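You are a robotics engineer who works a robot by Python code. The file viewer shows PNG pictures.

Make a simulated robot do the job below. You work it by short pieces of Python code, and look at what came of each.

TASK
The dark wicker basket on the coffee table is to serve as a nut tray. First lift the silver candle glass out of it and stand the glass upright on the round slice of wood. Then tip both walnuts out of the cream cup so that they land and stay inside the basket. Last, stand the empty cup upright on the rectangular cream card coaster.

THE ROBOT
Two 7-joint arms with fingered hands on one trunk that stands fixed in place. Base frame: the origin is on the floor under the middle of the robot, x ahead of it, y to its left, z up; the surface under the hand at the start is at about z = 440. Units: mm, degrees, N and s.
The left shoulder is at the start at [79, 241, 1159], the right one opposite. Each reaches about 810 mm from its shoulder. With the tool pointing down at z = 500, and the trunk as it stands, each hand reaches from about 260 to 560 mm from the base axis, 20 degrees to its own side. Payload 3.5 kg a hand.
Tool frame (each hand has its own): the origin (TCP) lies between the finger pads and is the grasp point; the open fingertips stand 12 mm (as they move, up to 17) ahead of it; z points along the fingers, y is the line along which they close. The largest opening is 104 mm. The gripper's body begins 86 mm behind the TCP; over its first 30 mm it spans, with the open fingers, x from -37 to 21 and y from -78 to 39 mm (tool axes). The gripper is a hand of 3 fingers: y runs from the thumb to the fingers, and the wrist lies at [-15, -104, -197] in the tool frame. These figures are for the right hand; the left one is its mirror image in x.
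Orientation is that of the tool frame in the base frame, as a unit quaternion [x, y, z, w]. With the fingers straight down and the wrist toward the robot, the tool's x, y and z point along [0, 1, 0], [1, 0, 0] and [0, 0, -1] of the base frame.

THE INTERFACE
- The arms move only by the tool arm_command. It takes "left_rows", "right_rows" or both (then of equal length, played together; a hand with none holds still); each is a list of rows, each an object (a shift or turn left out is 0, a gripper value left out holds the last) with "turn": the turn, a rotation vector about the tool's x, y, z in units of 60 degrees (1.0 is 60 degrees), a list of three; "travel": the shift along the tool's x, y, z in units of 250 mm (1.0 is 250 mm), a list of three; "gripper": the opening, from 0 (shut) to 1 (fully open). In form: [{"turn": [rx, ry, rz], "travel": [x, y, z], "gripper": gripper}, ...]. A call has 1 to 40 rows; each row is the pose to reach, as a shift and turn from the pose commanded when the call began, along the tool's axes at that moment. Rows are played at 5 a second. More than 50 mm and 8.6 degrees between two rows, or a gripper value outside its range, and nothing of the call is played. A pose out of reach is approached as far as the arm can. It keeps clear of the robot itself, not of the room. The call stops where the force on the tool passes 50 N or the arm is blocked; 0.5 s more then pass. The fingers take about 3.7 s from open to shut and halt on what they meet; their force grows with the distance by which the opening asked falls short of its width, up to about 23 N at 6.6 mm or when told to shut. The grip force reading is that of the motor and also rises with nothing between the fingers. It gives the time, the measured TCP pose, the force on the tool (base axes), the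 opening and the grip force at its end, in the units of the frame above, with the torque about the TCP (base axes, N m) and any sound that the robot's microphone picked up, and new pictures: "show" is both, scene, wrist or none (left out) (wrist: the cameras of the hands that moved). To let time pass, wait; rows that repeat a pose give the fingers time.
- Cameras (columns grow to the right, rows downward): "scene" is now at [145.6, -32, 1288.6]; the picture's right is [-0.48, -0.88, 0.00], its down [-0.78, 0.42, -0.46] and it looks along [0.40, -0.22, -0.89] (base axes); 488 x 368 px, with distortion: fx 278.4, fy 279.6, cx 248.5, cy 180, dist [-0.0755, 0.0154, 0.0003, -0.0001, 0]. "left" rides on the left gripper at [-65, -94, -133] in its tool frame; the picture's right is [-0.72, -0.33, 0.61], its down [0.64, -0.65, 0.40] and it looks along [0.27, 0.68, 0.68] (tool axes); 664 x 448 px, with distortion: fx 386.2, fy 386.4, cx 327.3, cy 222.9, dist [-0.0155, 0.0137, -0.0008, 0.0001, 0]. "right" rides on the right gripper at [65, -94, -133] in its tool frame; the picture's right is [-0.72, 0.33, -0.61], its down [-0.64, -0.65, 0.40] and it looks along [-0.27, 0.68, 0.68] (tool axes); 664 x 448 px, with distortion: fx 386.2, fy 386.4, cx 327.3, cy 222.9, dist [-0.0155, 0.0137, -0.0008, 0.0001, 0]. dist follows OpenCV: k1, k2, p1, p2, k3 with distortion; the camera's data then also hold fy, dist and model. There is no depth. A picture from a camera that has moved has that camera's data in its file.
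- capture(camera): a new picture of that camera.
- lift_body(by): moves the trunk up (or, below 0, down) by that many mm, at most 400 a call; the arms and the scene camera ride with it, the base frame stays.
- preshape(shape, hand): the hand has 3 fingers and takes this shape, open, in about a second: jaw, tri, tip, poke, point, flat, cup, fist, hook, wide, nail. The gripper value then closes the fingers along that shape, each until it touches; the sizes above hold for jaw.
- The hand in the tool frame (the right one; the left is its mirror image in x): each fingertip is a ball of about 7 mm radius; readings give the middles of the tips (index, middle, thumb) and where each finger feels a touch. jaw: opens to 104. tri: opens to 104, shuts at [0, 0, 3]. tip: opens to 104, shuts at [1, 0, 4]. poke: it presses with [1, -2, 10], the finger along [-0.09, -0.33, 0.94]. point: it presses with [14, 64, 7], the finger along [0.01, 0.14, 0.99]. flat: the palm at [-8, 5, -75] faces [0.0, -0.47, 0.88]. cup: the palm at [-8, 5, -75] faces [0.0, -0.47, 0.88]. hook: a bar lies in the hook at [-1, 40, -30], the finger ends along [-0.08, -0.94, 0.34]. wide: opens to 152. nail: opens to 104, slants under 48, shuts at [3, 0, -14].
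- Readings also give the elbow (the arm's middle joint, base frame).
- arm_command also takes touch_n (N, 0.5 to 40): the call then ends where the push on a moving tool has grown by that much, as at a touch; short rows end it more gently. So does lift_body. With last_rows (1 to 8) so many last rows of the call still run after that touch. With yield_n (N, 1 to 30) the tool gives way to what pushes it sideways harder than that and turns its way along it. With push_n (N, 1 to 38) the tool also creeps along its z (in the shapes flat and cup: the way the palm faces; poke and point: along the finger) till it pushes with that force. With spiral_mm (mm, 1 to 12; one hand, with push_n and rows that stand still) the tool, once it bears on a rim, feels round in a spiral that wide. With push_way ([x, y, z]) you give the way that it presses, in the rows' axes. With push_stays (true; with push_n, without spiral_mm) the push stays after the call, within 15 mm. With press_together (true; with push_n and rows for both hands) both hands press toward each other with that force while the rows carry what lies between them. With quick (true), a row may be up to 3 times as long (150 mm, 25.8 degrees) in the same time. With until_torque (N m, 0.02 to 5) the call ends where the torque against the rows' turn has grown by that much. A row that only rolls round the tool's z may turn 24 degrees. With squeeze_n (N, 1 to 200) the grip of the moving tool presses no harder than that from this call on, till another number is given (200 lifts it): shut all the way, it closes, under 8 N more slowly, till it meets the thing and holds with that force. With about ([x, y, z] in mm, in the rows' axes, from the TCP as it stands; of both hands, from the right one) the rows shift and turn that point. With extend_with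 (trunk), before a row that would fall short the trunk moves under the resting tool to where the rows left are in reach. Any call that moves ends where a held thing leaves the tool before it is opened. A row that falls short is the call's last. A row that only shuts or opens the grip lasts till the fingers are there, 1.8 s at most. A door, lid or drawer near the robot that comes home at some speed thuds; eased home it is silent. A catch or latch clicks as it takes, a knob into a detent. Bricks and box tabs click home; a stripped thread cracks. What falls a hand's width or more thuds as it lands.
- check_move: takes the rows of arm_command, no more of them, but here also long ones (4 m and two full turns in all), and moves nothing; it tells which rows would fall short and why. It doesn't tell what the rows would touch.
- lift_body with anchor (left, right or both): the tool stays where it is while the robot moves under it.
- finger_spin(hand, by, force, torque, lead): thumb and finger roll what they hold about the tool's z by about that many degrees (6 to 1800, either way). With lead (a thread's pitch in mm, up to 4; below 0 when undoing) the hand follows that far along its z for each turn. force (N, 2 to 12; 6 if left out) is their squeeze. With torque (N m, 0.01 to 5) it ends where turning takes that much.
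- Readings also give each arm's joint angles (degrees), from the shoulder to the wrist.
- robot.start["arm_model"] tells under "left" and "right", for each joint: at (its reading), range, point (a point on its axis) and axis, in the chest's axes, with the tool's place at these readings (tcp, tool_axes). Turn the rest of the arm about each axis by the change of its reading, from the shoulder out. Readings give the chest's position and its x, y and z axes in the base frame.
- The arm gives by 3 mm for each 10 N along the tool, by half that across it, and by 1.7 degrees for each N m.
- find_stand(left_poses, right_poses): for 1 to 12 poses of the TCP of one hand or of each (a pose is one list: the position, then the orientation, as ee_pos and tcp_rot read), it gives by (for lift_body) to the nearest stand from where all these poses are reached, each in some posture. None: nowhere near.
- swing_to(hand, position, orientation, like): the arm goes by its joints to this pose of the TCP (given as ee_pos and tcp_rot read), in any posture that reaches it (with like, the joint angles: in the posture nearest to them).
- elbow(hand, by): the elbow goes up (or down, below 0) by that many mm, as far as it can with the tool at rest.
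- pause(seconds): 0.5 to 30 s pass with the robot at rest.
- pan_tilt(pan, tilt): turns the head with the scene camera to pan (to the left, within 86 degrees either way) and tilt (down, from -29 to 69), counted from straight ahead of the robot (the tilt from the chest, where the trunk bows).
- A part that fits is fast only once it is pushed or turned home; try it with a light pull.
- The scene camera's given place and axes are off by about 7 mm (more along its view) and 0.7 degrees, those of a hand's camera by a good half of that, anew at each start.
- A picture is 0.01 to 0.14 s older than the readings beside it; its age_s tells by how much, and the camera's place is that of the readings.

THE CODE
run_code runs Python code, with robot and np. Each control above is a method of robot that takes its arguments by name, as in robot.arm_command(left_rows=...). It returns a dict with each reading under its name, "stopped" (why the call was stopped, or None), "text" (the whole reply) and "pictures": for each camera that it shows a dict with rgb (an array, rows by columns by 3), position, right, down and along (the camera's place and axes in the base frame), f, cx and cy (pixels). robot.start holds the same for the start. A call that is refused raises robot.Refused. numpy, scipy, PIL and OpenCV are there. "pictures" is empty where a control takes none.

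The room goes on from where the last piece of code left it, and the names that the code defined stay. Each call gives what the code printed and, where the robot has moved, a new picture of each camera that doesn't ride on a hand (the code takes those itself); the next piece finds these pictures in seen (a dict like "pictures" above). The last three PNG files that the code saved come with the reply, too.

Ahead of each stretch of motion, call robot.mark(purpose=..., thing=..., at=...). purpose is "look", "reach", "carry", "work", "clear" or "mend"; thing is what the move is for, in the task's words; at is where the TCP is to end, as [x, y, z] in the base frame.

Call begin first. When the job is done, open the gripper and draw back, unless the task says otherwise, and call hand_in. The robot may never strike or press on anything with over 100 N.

Request:
begin()

```text
The code runs in /workdir/runs/start0.
time: 0.0
left_ee_pos: [566.9, -0.2, 1046.7]
left_tcp_rot: [0.708, 0.707, 0.0, 0.0]
left_contact_force: [0.1, 0.2, -0.4]
left_ft_torque: [-0.01, 0.01, 0.0]
left_grip_width: 103.4
left_finger_force: 0.1
left_shape: jaw
left_fingertips: [[-6.2, 57.9, 3.4], [10.5, 59.1, 3.8], [-0.3, -59.2, 1.9]]
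left_joint angles: [72.2, -8.9, -35.1, 89.3, 8.5, -115.1, 39.0]
left_elbow: [350.7, 177.3, 1041.9]
right_ee_pos: [313.8, -436.0, 910.2]
right_tcp_rot: [0.707, 0.708, 0.0, -0.001]
right_contact_force: [0.5, -0.6, 0.0]
right_ft_torque: [-0.01, -0.03, -0.02]
right_grip_width: 103.6
right_finger_force: 0.1
right_shape: jaw
right_fingertips: [[6.2, 57.7, 2.9], [-10.3, 58.8, 3.7], [0.3, -59.0, 2.6]]
right_joint angles: [-48.9, 49.7, 60.7, 140.2, 65.3, -66.5, 14.1]
right_elbow: [-61.6, -483.9, 1053.9]
trunk travel left (down, up): [-256.0, 498.0]
chest position: [59.2, 1.1, 1162.9]
chest axes: [[0.9863, 0.0, -0.1649], [0.0, 1.0, 0.0], [0.1649, 0.0, 0.9863]]
head pan, tilt: [-28.5, 62.7]
at 0 s; pictures: scene
```

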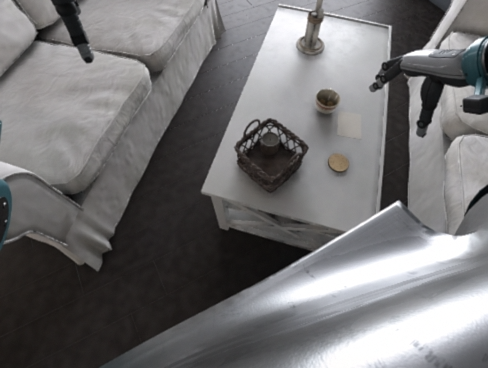

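```python
import cv2, json
from PIL import Image
s=robot.start
print(s.keys())
for k,v in s.items():
    if k not in('pictures','text'): print(k,v)
p=s['pictures']['scene']
print({k:v for k,v in p.items() if k!='rgb'})
def save(rgb,name,box=None,sc=1):
    im=Image.fromarray(np.asarray(rgb).astype(np.uint8))
    if box: im=im.crop(box)
    im=im.resize((int(im.width*sc),int(im.height*sc)),Image.BICUBIC)
    im.save(name)
save(p['rgb'],'a.png',(200,0,420,240),5)
r=robot.capture(camera='right'); print(r['text']); pr0=r['pictures']['right']
save(pr0['rgb'],'b.png',None,1.5)
r=robot.capture(camera='left'); pl0=r['pictures']['left']
save(pl0['rgb'],'c.png',None,1.5)
```

```text
dict_keys(['stopped', 'text', 'time', 'left_ee_pos', 'left_tcp_rot', 'left_contact_force', 'left_ft_torque', 'left_grip_width', 'left_finger_force', 'left_shape', 'left_fingertips', 'left_joint angles', 'left_elbow', 'right_ee_pos', 'right_tcp_rot', 'right_contact_force', 'right_ft_torque', 'right_grip_width', 'right_finger_force', 'right_shape', 'right_fingertips', 'right_joint angles', 'right_elbow', 'trunk travel left (down, up)', 'chest position', 'chest axes', 'head pan, tilt', 'pictures', 'arm_model'])
stopped None
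time 0.0
left_ee_pos [566.9, -0.2, 1046.7]
left_tcp_rot [0.708, 0.707, 0.0, 0.0]
left_contact_force [0.1, 0.2, -0.4]
left_ft_torque [-0.01, 0.01, 0.0]
left_grip_width 103.4
left_finger_force 0.1
left_shape jaw
left_fingertips [[-6.2, 57.9, 3.4], [10.5, 59.1, 3.8], [-0.3, -59.2, 1.9]]
left_joint angles [72.2, -8.9, -35.1, 89.3, 8.5, -115.1, 39.0]
left_elbow [350.7, 177.3, 1041.9]
right_ee_pos [313.8, -436.0, 910.2]
right_tcp_rot [0.707, 0.708, 0.0, -0.001]
right_contact_force [0.5, -0.6, 0.0]
right_ft_torque [-0.01, -0.03, -0.02]
right_grip_width 103.6
right_finger_force 0.1
right_shape jaw
right_fingertips [[6.2, 57.7, 2.9], [-10.3, 58.8, 3.7], [0.3, -59.0, 2.6]]
right_joint angles [-48.9, 49.7, 60.7, 140.2, 65.3, -66.5, 14.1]
right_elbow [-61.6, -483.9, 1053.9]
trunk travel left (down, up) [-256.0, 498.0]
chest position [59.2, 1.1, 1162.9]
chest axes [[0.9863, 0.0, -0.1649], [0.0, 1.0, 0.0], [0.1649, 0.0, 0.9863]]
head pan, tilt [-28.5, 62.7]
arm_model {'left': {'at': [72.21, -8.95, -35.07, 89.27, 8.53, -115.12, 38.97], 'range': [[-66.0, 170.0], [-23.0, 147.0], [-147.0, 147.0], [2.0, 144.0], [-164.0, 164.0], [-115.0, 115.0], [-172.0, 172.0]], 'point': [[20.0, 173.5, 0.0], [20.0, 240.5, 0.0], [105.1, 226.4, -27.3], [308.4, 177.3, -67.9], [351.2, 122.3, -5.3], [384.6, 14.5, 146.7], [424.5, 14.5, 108.8]], 'axis': [[0.0, -1.0, 0.0], [0.3055, 0.0, 0.9522], [-0.9406, 0.1555, 0.3018], [-0.2967, -0.8085, -0.5081], [-0.1769, 0.5694, -0.8028], [-0.4326, -0.7776, -0.4562], [-0.7253, -0.0004, 0.6884]], 'slides': [False, False, False, False, False, False, False], 'tcp': [520.2, -0.5, -30.6], 'tool_axes': [[-0.0004, 1.0, 0.0002], [0.9863, 0.0004, 0.1649], [0.1649, 0.0002, -0.9863]]}, 'right': {'at': [-48.89, 49.68, 60.68, 140.2, 65.31, -66.52, 14.09], 'range': [[-66.0, 170.0], [-23.0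, 147.0], [-147.0, 147.0], [2.0, 144.0], [-164.0, 164.0], [-115.0, 115.0], [-172.0, 172.0]], 'point': [[20.0, -173.5, 0.0], [20.0, -240.5, 0.0], [-24.1, -309.5, -38.5], [-103.4, -486.7, -126.3], [-13.9, -493.2, -99.7], [156.7, -450.6, -29.5], [196.6, -450.6, -67.4]], 'axis': [[0.0, -1.0, 0.0], [-0.6575, 0.0, 0.7534], [-0.4875, -0.7625, -0.4254], [-0.292, -0.3168, 0.9024], [0.9012, 0.2247, 0.3705], [0.1689, -0.9696, 0.1771], [0.7251, 0.0005, -0.6887]], 'slides': [False, False, False, False, False, False, False], 'tcp': [292.2, -435.5, -206.9], 'tool_axes': [[-0.0014, 1.0, -0.0007], [0.9864, 0.0014, 0.1646], [0.1646, -0.0004, -0.9864]]}}
{'position': array([ 145.6,  -32. , 1288.6]), 'right': array([-0.4764, -0.8792,  0.    ]), 'down': array([-0.7814,  0.4234, -0.4583]), 'along': array([ 0.403 , -0.2184, -0.8888]), 'f': 278.4, 'cx': 248.5, 'cy': 180.0, 'fy': 279.6, 'dist': array([-0.0755,  0.0154,  0.0003, -0.0001,  0.    ]), 'model': 'radial', 'age_s': 0.091}
taken
at 0 s; pictures: a.png, b.png, c.png
```

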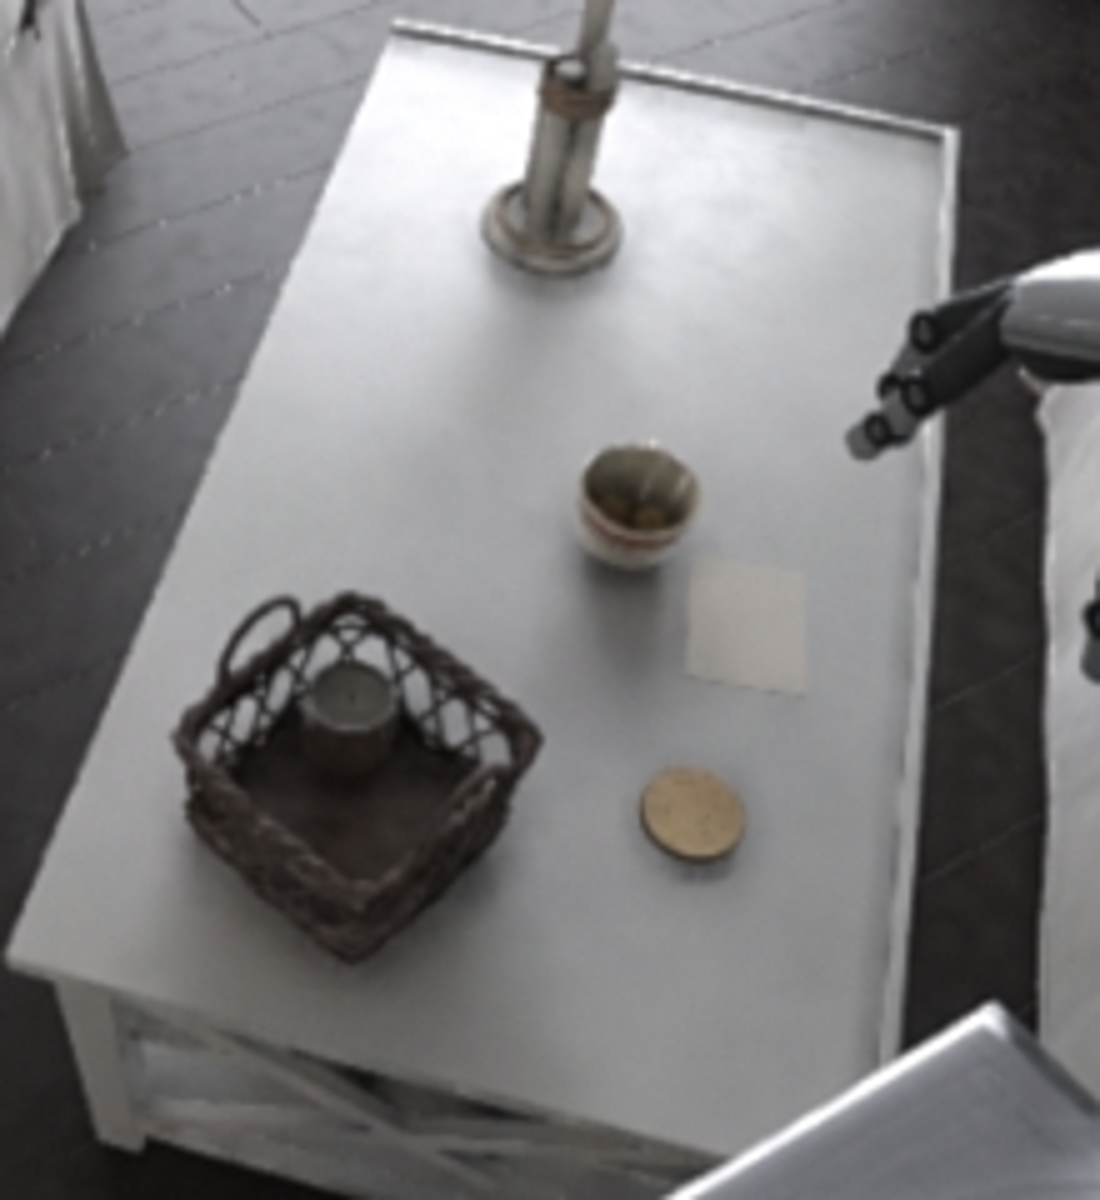

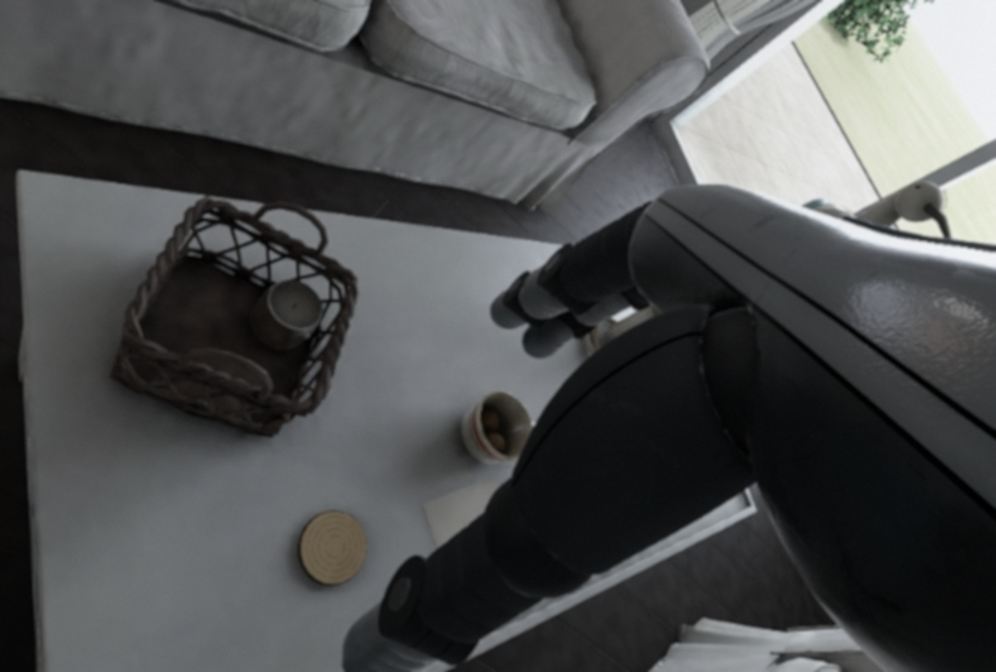

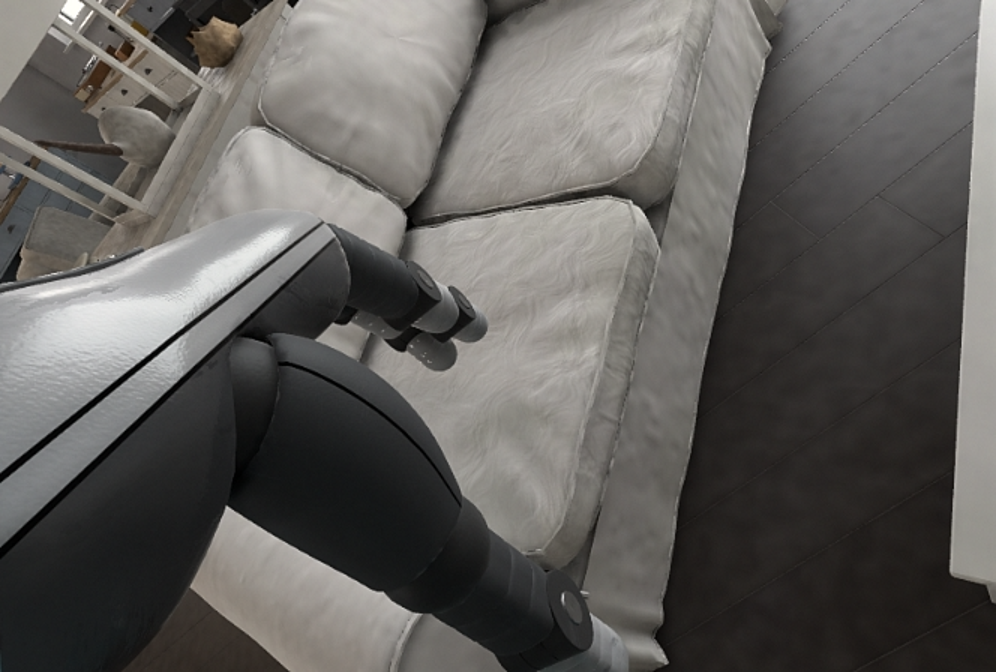

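```python
from scipy.spatial.transform import Rotation as R, Slerp
from scipy.optimize import least_squares
ps0=p
def K(p): return np.array([[p['f'],0,p['cx']],[0,p.get('fy',p['f']),p['cy']],[0,0,1.]])
def Rc(p): return np.array([p['right'],p['down'],p['along']]).T
def ray(p,u,v):
    x=cv2.undistortPoints(np.array([[[u,v]]],float),K(p),np.array(p['dist'],float))[0,0]
    d=Rc(p)@np.array([x[0],x[1],1]); return d/np.linalg.norm(d)
def onz(p,u,v,z):
    d=ray(p,u,v); o=np.array(p['position']); return o+d*(z-o[2])/d[2]
def proj(p,P):
    P=np.atleast_2d(np.array(P,float)); X=(P-p['position'])@Rc(p)
    return cv2.projectPoints(X,np.zeros(3),np.zeros(3),K(p),np.array(p['dist'],float))[0][:,0]
def tri(obs):
    A=np.zeros((3,3));b=np.zeros(3)
    for p,u,v in obs:
        d=ray(p,u,v);M=np.eye(3)-np.outer(d,d);A+=M;b+=M@p['position']
    X=np.linalg.solve(A,b)
    return X,[np.round(proj(p,X)[0]-[u,v],1) for p,u,v in obs]
def crop(p,name,box,sc,gamma=1,pts=None):
    a=np.asarray(p['rgb']).astype(float)/255
    a=(a**gamma*255).astype(np.uint8)
    im=np.array(Image.fromarray(a).crop(box).resize((int((box[2]-box[0])*sc),int((box[3]-box[1])*sc)),Image.BICUBIC))
    if pts is not None:
        for P,c in pts:
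            for q in proj(p,P):
                cv2.circle(im,(int((q[0]+.5-box[0])*sc),int((q[1]+.5-box[1])*sc)),1,c,-1)
    Image.fromarray(im).save(name)
def uv(box,sc,x,y): return (box[0]+x/sc-.5, box[1]+y/sc-.5)
np.set_printoptions(precision=1,suppress=True)
print({k:v for k,v in pr0.items() if k!='rgb'})
crop(pr0,'a.png',(60,120,260,310),5,0.6)
crop(pr0,'b.png',(180,240,380,410),5,0.7)
crop(ps0,'c.png',(225,80,375,200),7,0.7)
```

```text
{'position': array([ 219. , -370.9, 1041.2]), 'right': array([ 0.3, -0.7,  0.6]), 'down': array([-0.7, -0.6, -0.4]), 'along': array([ 0.7, -0.3, -0.7]), 'f': 386.2, 'cx': 327.3, 'cy': 222.9, 'fy': 386.4, 'dist': array([-0.,  0., -0.,  0.,  0.]), 'model': 'radial', 'age_s': 0.091}
at 0 s; pictures: a.png, b.png, c.png
```

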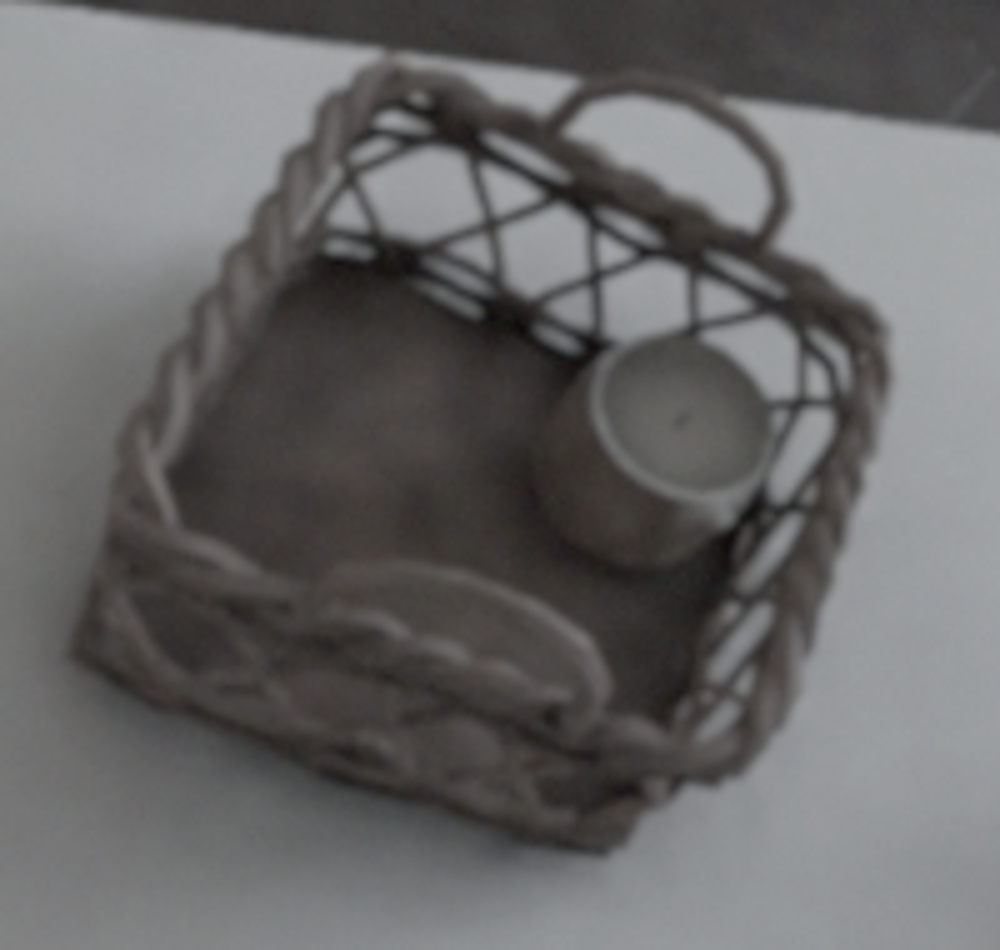

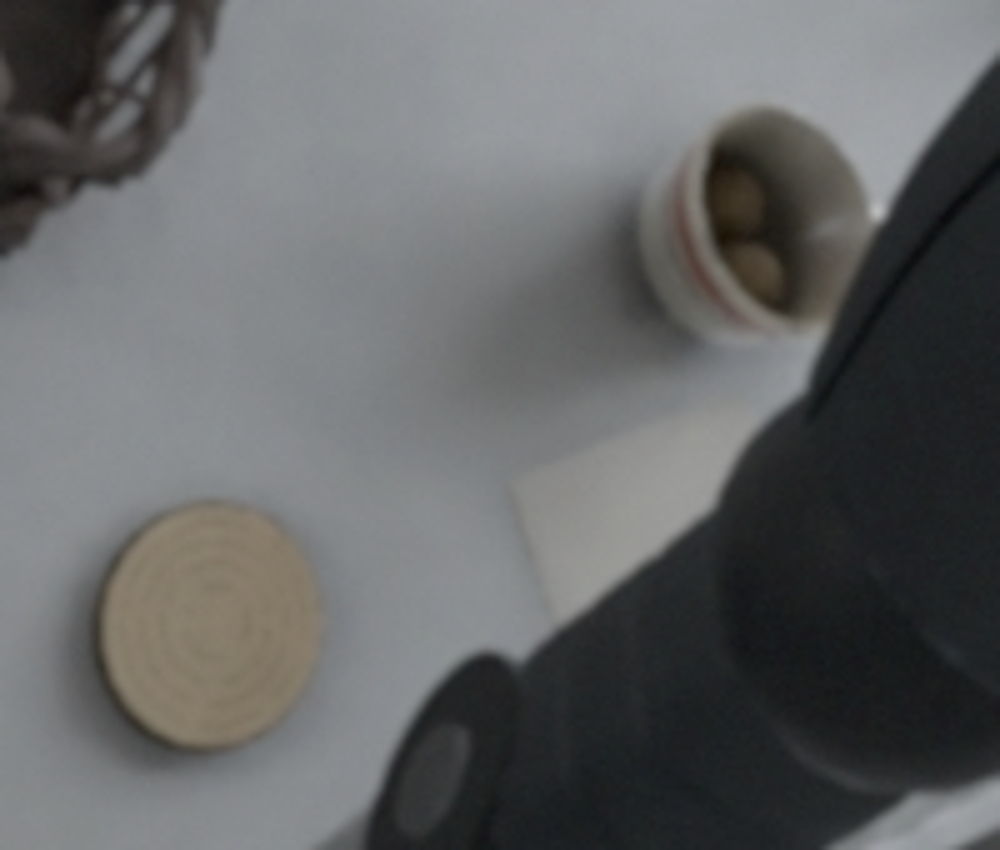

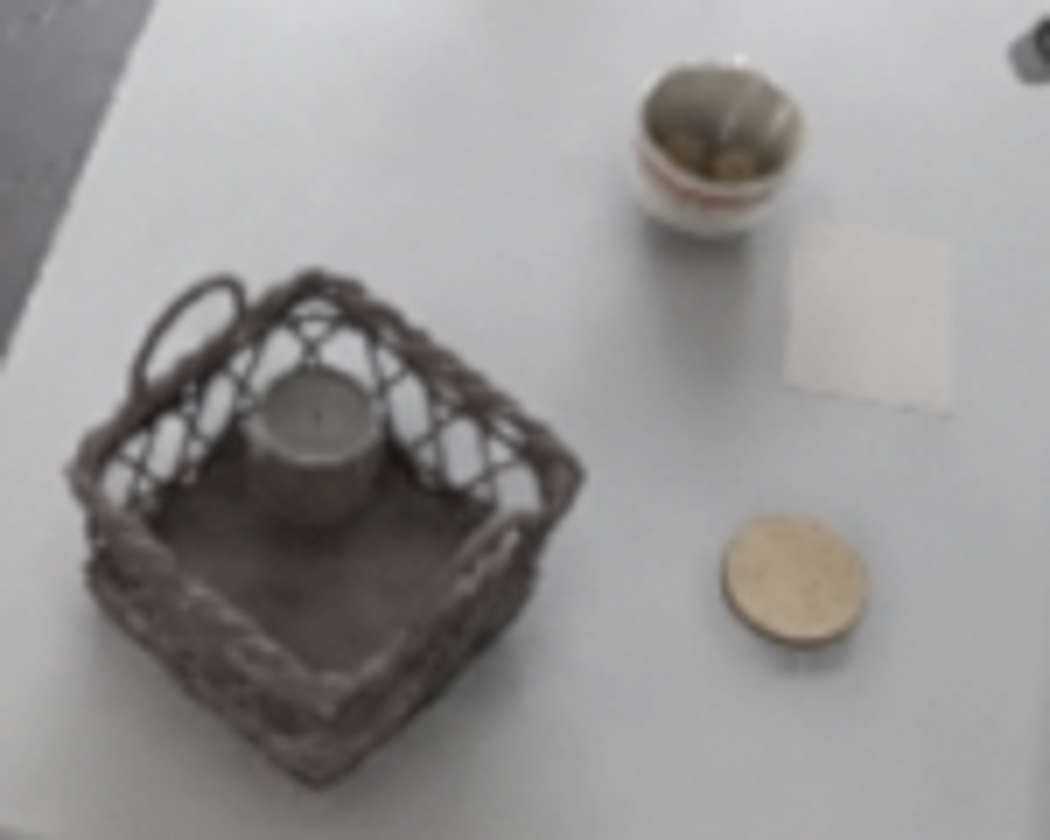

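```python
A=lambda x,y:(pr0,*uv((60,120),5,x,y))
B=lambda x,y:(pr0,*uv((180,240),5,x,y))
C=lambda x,y:(ps0,*uv((225,80),7,x,y))
for n,o in dict(wick=[A(683,418),C(318,415)],glassrim=[A(680,417),C(316,414)],wood=[B(213,624),C(797,578)],coast1=[B(513,485),C(786,383)],coast2=[B(735,397),C(793,222)],cuprim=[B(785,218),C(722,122)],
  bk_far=[A(865,320),C(318,278)],bk_left=[A(385,75),C(80,465)],bk_near=[A(130,520),C(335,705)],bk_right=[A(745,765),C(572,470)],bk_nearbot=[A(72,655),C(318,787)],
  handle=[A(700,95),C(180,305)],tablecorner=[(pr0,17/1.5,171/1.5),(ps0,*uv((200,0),5,8,958))]).items():
    print(n,*tri(o))
for n,c in dict(c1=C(786,383),c2=C(793,222),c3=C(953,240),c4=C(953,414)).items(): print(n,onz(*c,440))
print(onz(*B(513,485),440))
for x,y in [(8,958),(393,20),(958,130),(900,1060),(552,232)]: print(onz(ps0,*uv((200,0),5,x,y),440))
```

```text
wick [ 605.  -366.4  496.3] [array([ 2.4, -1.8]), array([0.3, 1.4])]
glassrim [ 605.3 -365.6  496.3] [array([ 2.7, -2. ]), array([0.3, 1.5])]
wood [ 437.8 -558.5  436.9] [array([ 1.5, -2. ]), array([0.4, 0.9])]
coast1 [ 547.5 -639.9  418.5] [array([ 1.6, -1.6]), array([0.2, 1. ])]
coast2 [ 640.2 -715.3  416.1] [array([ 1.6, -1.1]), array([0., 1.])]
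cuprim [ 678.6 -671.5  481.5] [array([ 2.2, -1.2]), array([-0.1,  1.3])]
bk_far [ 650.3 -389.2  539.6] [array([ 2.3, -1.4]), array([0.1, 1.3])]
bk_left [ 608.2 -238.   535.2] [array([ 3.9, -2.6]), array([0.5, 2. ])]
bk_near [ 452.5 -283.1  526.1] [array([ 2. , -1.7]), array([0.4, 0.9])]
bk_right [ 505.  -445.   523.4] [array([ 2.6, -2.3]), array([0.4, 1.4])]
bk_nearbot [ 454.3 -284.   432.4] [array([ 2.8, -2.6]), array([0.6, 1.3])]
handle [ 641.7 -307.5  578.1] [array([ 2. , -1.2]), array([0.1, 1.1])]
tablecorner [571.1 -80.4 424.2] [array([ 3.6, -2.3]), array([0.6, 1.6])]
c1 [ 541.9 -626.9  440. ]
c2 [ 630.9 -699.6  440. ]
c3 [ 577.4 -773.8  440. ]
c4 [ 482.6 -695.4  440. ]
[ 531.9 -629.1  440. ]
[569.6 -80.2 440. ]
[1381.2 -880.9  440. ]
[  959.4 -1298.6   440. ]
[ 222.5 -564.7  440. ]
[1012.5 -829.1  440. ]
at 0 s; pictures: none, as the robot has not moved
```

```python
def Rdown(yaw,lean=0,side=0):
    # yaw: heading of tool y in base; lean about tool x; side about tool y
    R0=R.from_matrix(np.array([[0,1,0],[1,0,0],[0,0,-1.]]).T)
    return R.from_euler('z',yaw,degrees=True)*R0*R.from_euler('x',lean,degrees=True)*R.from_euler('y',side,degrees=True)
def pose(P,r): return [float(x) for x in P]+[float(x) for x in r.as_quat()]
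for n,P,r in [('glass',[603,-365,490],Rdown(-25)),('glass65',[603,-365,490],Rdown(65)),('glass-115',[603,-365,490],Rdown(-115)),('wood',[437,-558,495],Rdown(-25)),('cup',[672,-662,480],Rdown(-35)),('cup2',[672,-662,480],Rdown(45,0,-45)),('cup3',[672,-662,480],Rdown(45,0,45)),('coaster',[560,-700,480],Rdown(-35))]:
    try:
        r_=robot.find_stand(right_poses=[pose(P,r)]); print(n,np.round(r.as_matrix()[:,2],2),r_['text'])
    except Exception as e: print(n,e)
print(r_)
```

```text
glass [ 0.  0. -1.] by: -200.0
glass65 [ 0.  0. -1.] by: -200.0
glass-115 [ 0. -0. -1.] by: -200.0
wood [ 0.  0. -1.] by: -200.0
cup [ 0.  0. -1.] by: None
cup2 [ 0.5 -0.5 -0.7] by: None
cup3 [-0.5  0.5 -0.7] by: None
coaster [ 0.  0. -1.] by: None
{'stopped': None, 'text': 'by: None', 'by': None, 'pictures': {}}
at 0 s; pictures: scene
```

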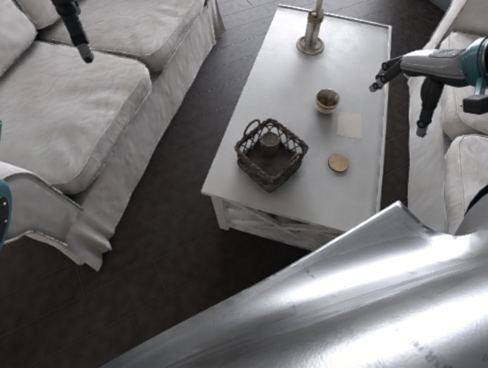

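```python
def Rapp(az,el,roll):
    # tool z heads to azimuth az, el degrees below horizontal; roll 0: thumb below/near, fingers above/far
    return Rdown(az,-(90-el))*R.from_euler('z',roll,degrees=True)
for P in ([672,-662,480],[560,-700,480]):
  for el in (75,60,45,30,15):
    out=[]
    for roll in (-90,-45,0,45,90):
        r=Rapp(-38,el,roll)
        out.append(robot.find_stand(right_poses=[pose(P,r)])['by'])
    print(P,el,out)
print(np.round(Rapp(-38,45,90).as_matrix().T*100))
```

```text
[672, -662, 480] 75 [None, None, None, None, None]
[672, -662, 480] 60 [None, None, None, None, None]
[672, -662, 480] 45 [None, None, None, None, None]
[672, -662, 480] 30 [None, None, None, None, None]
[672, -662, 480] 15 [None, None, None, None, None]
[560, -700, 480] 75 [None, None, None, None, None]
[560, -700, 480] 60 [None, None, None, -200.0, None]
[560, -700, 480] 45 [None, None, None, None, None]
[560, -700, 480] 30 [None, None, None, None, None]
[560, -700, 480] 15 [None, None, None, None, None]
[[ 56. -44.  71.]
 [-62. -79.   0.]
 [ 56. -44. -71.]]
at 0 s; pictures: scene
```

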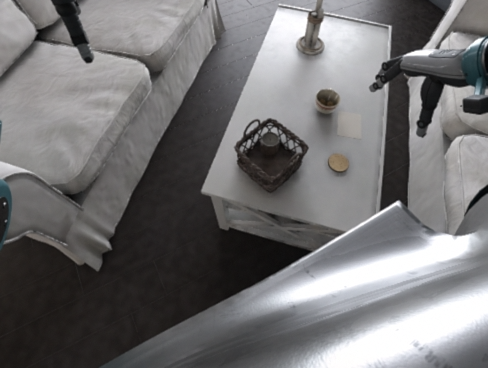

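```python
import time
t=time.time()
S=np.array([79,-241,950.])
for az,el in [(-35,30),(0,0),(-35,0),(-80,20),(0,45),(-35,60)]:
    d=np.array([np.cos(np.radians(az))*np.cos(np.radians(el)),np.sin(np.radians(az))*np.cos(np.radians(el)),-np.sin(np.radians(el))])
    out=[]
    for L in range(740,960,20):
        out.append((L,robot.find_stand(right_poses=[pose(S+d*L,Rapp(az,el+28,0))])['by']))
    print(az,el,out)
print(time.time()-t)
```

```text
-35 30 [(740, -200.0), (760, -200.0), (780, -200.0), (800, -200.0), (820, -200.0), (840, None), (860, None), (880, None), (900, None), (920, None), (940, None)]
0 0 [(740, -200.0), (760, -200.0), (780, -200.0), (800, -200.0), (820, -200.0), (840, -200.0), (860, None), (880, None), (900, None), (920, None), (940, None)]
-35 0 [(740, -200.0), (760, -200.0), (780, -200.0), (800, -200.0), (820, -200.0), (840, -200.0), (860, None), (880, None), (900, None), (920, None), (940, None)]
-80 20 [(740, -200.0), (760, -200.0), (780, None), (800, None), (820, None), (840, None), (860, None), (880, None), (900, None), (920, None), (940, None)]
0 45 [(740, -200.0), (760, -200.0), (780, -200.0), (800, -200.0), (820, -200.0), (840, None), (860, None), (880, None), (900, None), (920, None), (940, None)]
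-35 60 [(740, -200.0), (760, -200.0), (780, -200.0), (800, None), (820, None), (840, None), (860, None), (880, None), (900, None), (920, None), (940, None)]
12.211721420288086
at 0 s; pictures: scene
```

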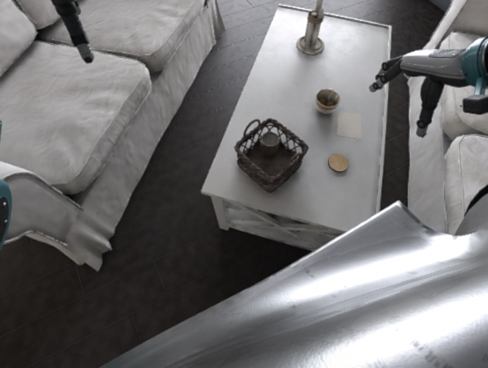

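```python
AM=robot.start['arm_model']['right']
q0=np.array(AM['at']); PT=np.array(AM['point']); AX=np.array(AM['axis']); AX/=np.linalg.norm(AX,axis=1)[:,None]; RG=np.array(AM['range'])
last=dict(robot.start)
def fk(q,st=None,allp=False):
    st=st or last
    Rm=np.eye(3);t=np.zeros(3);pts=[]
    for i in range(7):
        pts.append(Rm@PT[i]+t)
        Ri=R.from_rotvec(AX[i]*np.radians(q[i]-q0[i])).as_matrix()
        t=t+Rm@(PT[i]-Ri@PT[i]);Rm=Rm@Ri
    Ch=np.array(st['chest axes']).T;cp=np.array(st['chest position'])
    P=Ch@(Rm@np.array(AM['tcp'])+t)+cp; Rt=Ch@Rm@np.array(AM['tool_axes']).T
    if allp: return P,Rt,np.array([Ch@x+cp for x in pts])
    return P,Rt
def ik(P,r,qi,st=None):
    Rt=r.as_matrix()
    def f(q):
        p,m=fk(q,st); return np.r_[p-P,np.degrees(R.from_matrix(m@Rt.T).as_rotvec())*3,(q-qi)*0.01]
    s=least_squares(f,np.clip(qi,RG[:,0]+2.1,RG[:,1]-2.1),bounds=(RG[:,0]+2,RG[:,1]-2),max_nfev=60)
    return s.x,np.linalg.norm(s.fun[:6])
def meas(): return np.array(last['right_ee_pos']),R.from_quat(last['right_tcp_rot'])
cmd=list(meas())
def rows_for(path):
    P0,R0=cmd; rows=[]
    for P,r,g in path:
        row={'travel':[float(x) for x in R0.inv().apply(np.array(P)-P0)/250],'turn':[float(x) for x in np.degrees((R0.inv()*r).as_rotvec())/60]}
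        if g is not None: row['gripper']=float(g)
        rows.append(row)
    return rows
def ease(n): 
    s=np.arange(1,n+1)/n; return 0.5-0.5*np.cos(np.pi*s)
def line(P1,R1,g=None,v=35,w=7,start=None,n=None):
    P0,R0=start or cmd; P1=np.array(P1,float)
    rv=(R0.inv()*R1).as_rotvec()
    n=n or max(2,int(np.ceil(1.57*max(np.linalg.norm(P1-P0)/v,np.degrees(np.linalg.norm(rv))/w))))
    return [(P0+(P1-P0)*s,R0*R.from_rotvec(rv*s),g) for s in ease(n)]
def report(r):
    print('t',r['time'],'stopped',r['stopped'])
    for k in r:
        if k.startswith('right_') or k.startswith('chest') or k.startswith('trunk') or 'sound' in k: print('  ',k,r[k])
def go(path,show='none',quiet=False,**kw):
    global cmd
    r=robot.arm_command(right_rows=rows_for(path),show=show,**kw)
    last.update(r)
    cmd=[np.array(path[-1][0],float),path[-1][1]] if not r['stopped'] else list(meas())
    if not quiet: print(r['text'])
    return r
print(fk(q0))
path=line([520,-360,930],Rdown(-20))
print(len(path),robot.check_move(right_rows=rows_for(path))['text'])
```

```text
(array([ 313.3, -434.4,  910.7]), array([[-0.,  1., -0.],
       [ 1.,  0., -0.],
       [-0., -0., -1.]]))
10 every row is in reach
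right fingertips at the last pose, as now bent (base frame): [[576.0, -374.0, 927.0], [571.0, -390.0, 926.0], [464.0, -339.0, 928.0]]
at 0 s; pictures: scene
```

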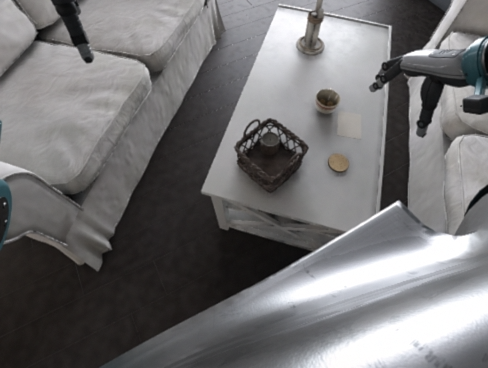

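```python
robot.mark(purpose='reach',thing='silver candle glass',at=[603,-365,495])
r=robot.lift_body(by=-256); last.update(r); print(r['text']); cmd=list(meas())
ps1=robot.capture(camera='scene')['pictures']['scene']
pr1=robot.capture(camera='right')['pictures']['right']
pl1=robot.capture(camera='left')['pictures']['left']
st1=dict(last)
save(ps1['rgb'],'a.png',None,2.5);save(pr1['rgb'],'b.png',None,2);save(pl1['rgb'],'c.png',None,1)
```

```text
time: 3.8
left_ee_pos: [566.3, -0.8, 790.8]
left_tcp_rot: [0.706, 0.708, -0.001, 0.0]
left_contact_force: [-0.4, 0.0, -0.1]
left_ft_torque: [-0.01, 0.0, 0.02]
left_grip_width: 103.4
left_finger_force: 0.1
left_shape: jaw
left_fingertips: [[-6.2, 57.9, 3.4], [10.5, 59.1, 3.8], [-0.3, -59.2, 1.9]]
left_joint angles: [112.4, 10.7, -66.1, 113.4, 53.3, -115.5, 85.0]
left_elbow: [487.1, 273.1, 878.3]
right_ee_pos: [327.8, -436.0, 611.6]
right_tcp_rot: [0.702, 0.703, -0.081, -0.08]
right_contact_force: [0.3, -0.9, -0.2]
right_ft_torque: [0.01, -0.01, 0.01]
right_grip_width: 103.6
right_finger_force: 0.1
right_shape: jaw
right_fingertips: [[6.2, 57.7, 2.9], [-10.3, 58.8, 3.7], [0.3, -59.0, 2.6]]
right_joint angles: [-42.2, 40.2, 64.6, 143.7, 68.6, -71.0, 6.8]
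right_elbow: [-7.6, -451.3, 814.3]
trunk travel left (down, up): [0.0, 754.0]
chest position: [169.6, 0.2, 905.2]
chest axes: [[0.8806, 0.0, -0.4738], [0.0, 1.0, 0.0], [0.4738, 0.0, 0.8806]]
head pan, tilt: [-28.5, 62.7]
the right hand was carried 14.0 mm aside
at 4 s; pictures: scene, a.png, b.png, c.png
```

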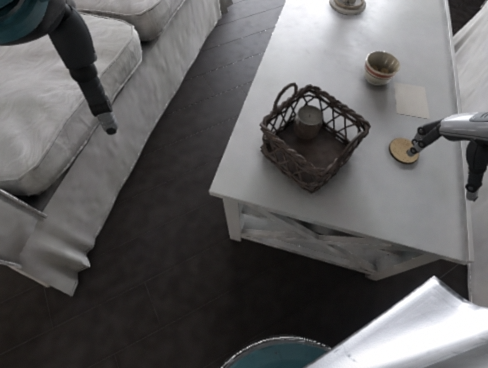

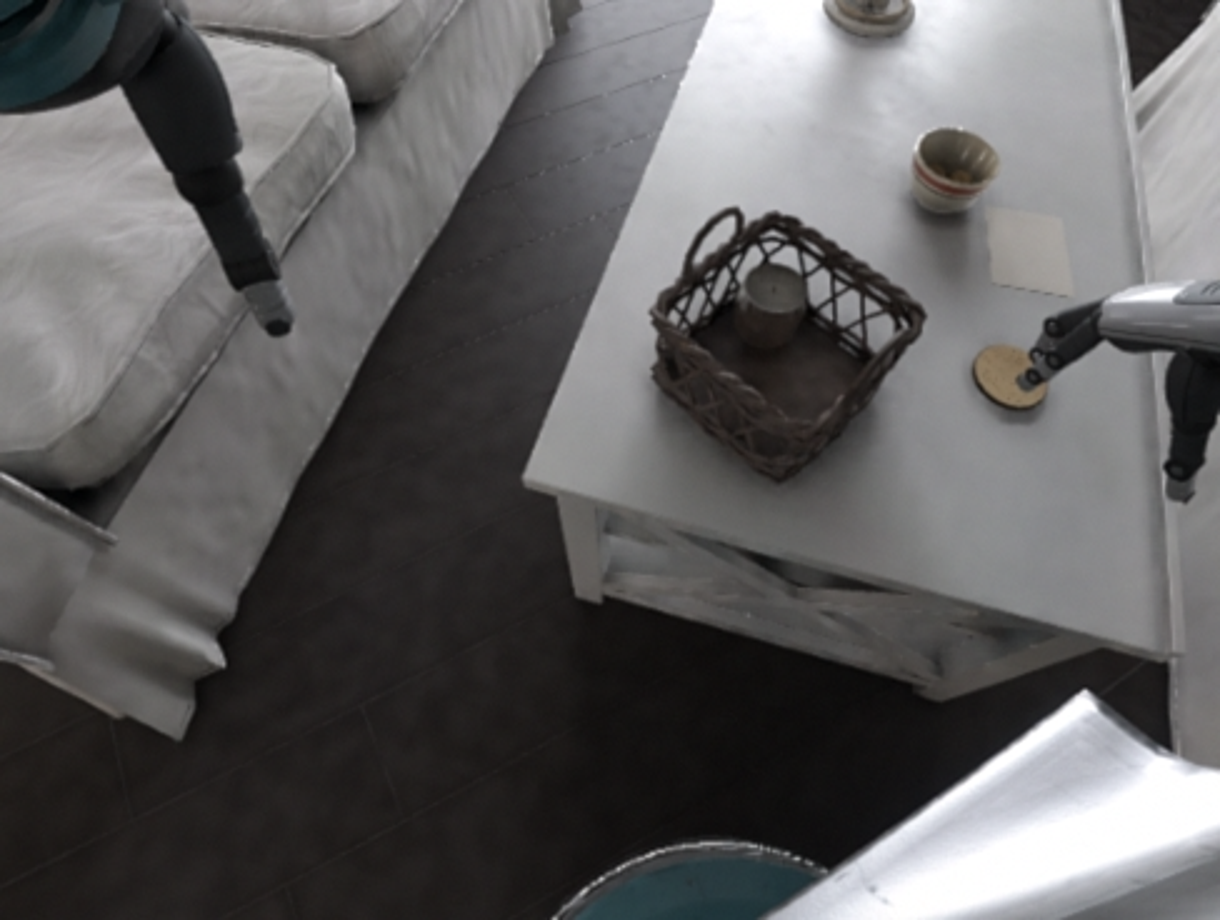

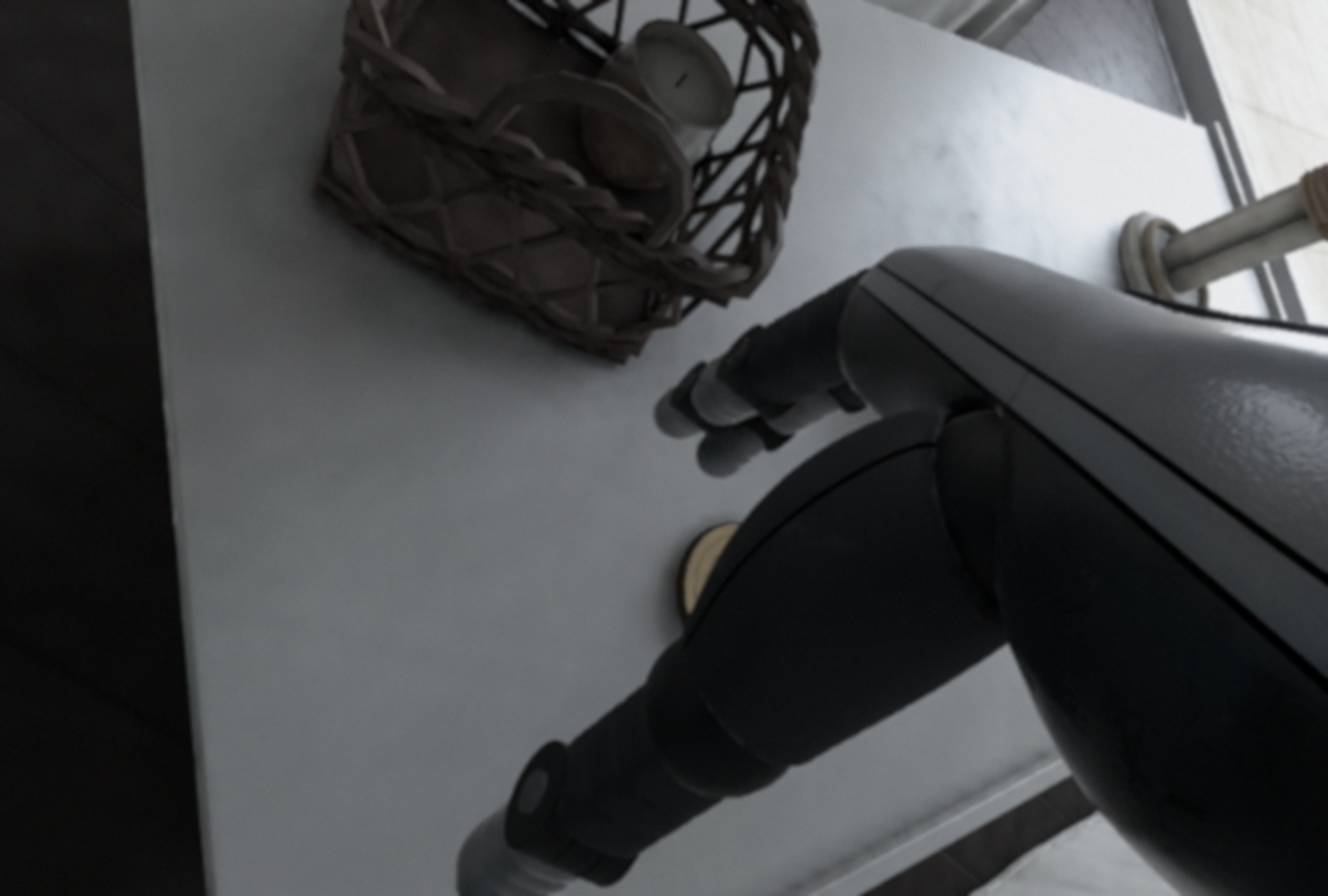

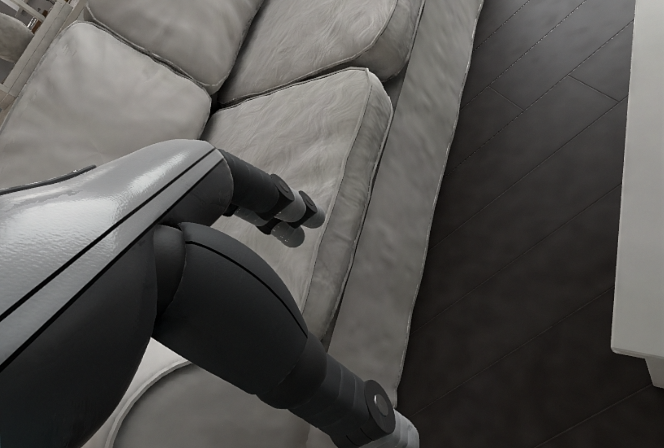

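```python
crop(ps1,'a.png',(250,40,440,200),6,0.7)
crop(pr1,'b.png',(145,0,425,195),4.5,0.55)
def tips(st,side='right'): return np.array(st[side+'_ee_pos'])+R.from_quat(st[side+'_tcp_rot']).apply(st[side+'_fingertips'])
print(proj(ps1,tips(st1))*2.5,proj(ps1,tips(st1,'left'))*2.5,proj(pr1,tips(st1))*2)
crop(ps1,'c.png',(388,110,488,210),9,0.7,[(tips(st1),(255,0,0))])
print(ps1['position'],pr1['position'])
```

```text
[[1033.4  383. ]
 [1047.4  374. ]
 [1180.2  488.1]] [[254.9 154.7]
 [222.  165.9]
 [306.  321.8]] [[689.4 424.3]
 [730.3 461.1]
 [515.5 872.2]]
[ 288.2  -32.  1017.7] [ 266.  -370.1  761.9]
at 4 s; pictures: a.png, b.png, c.png
```

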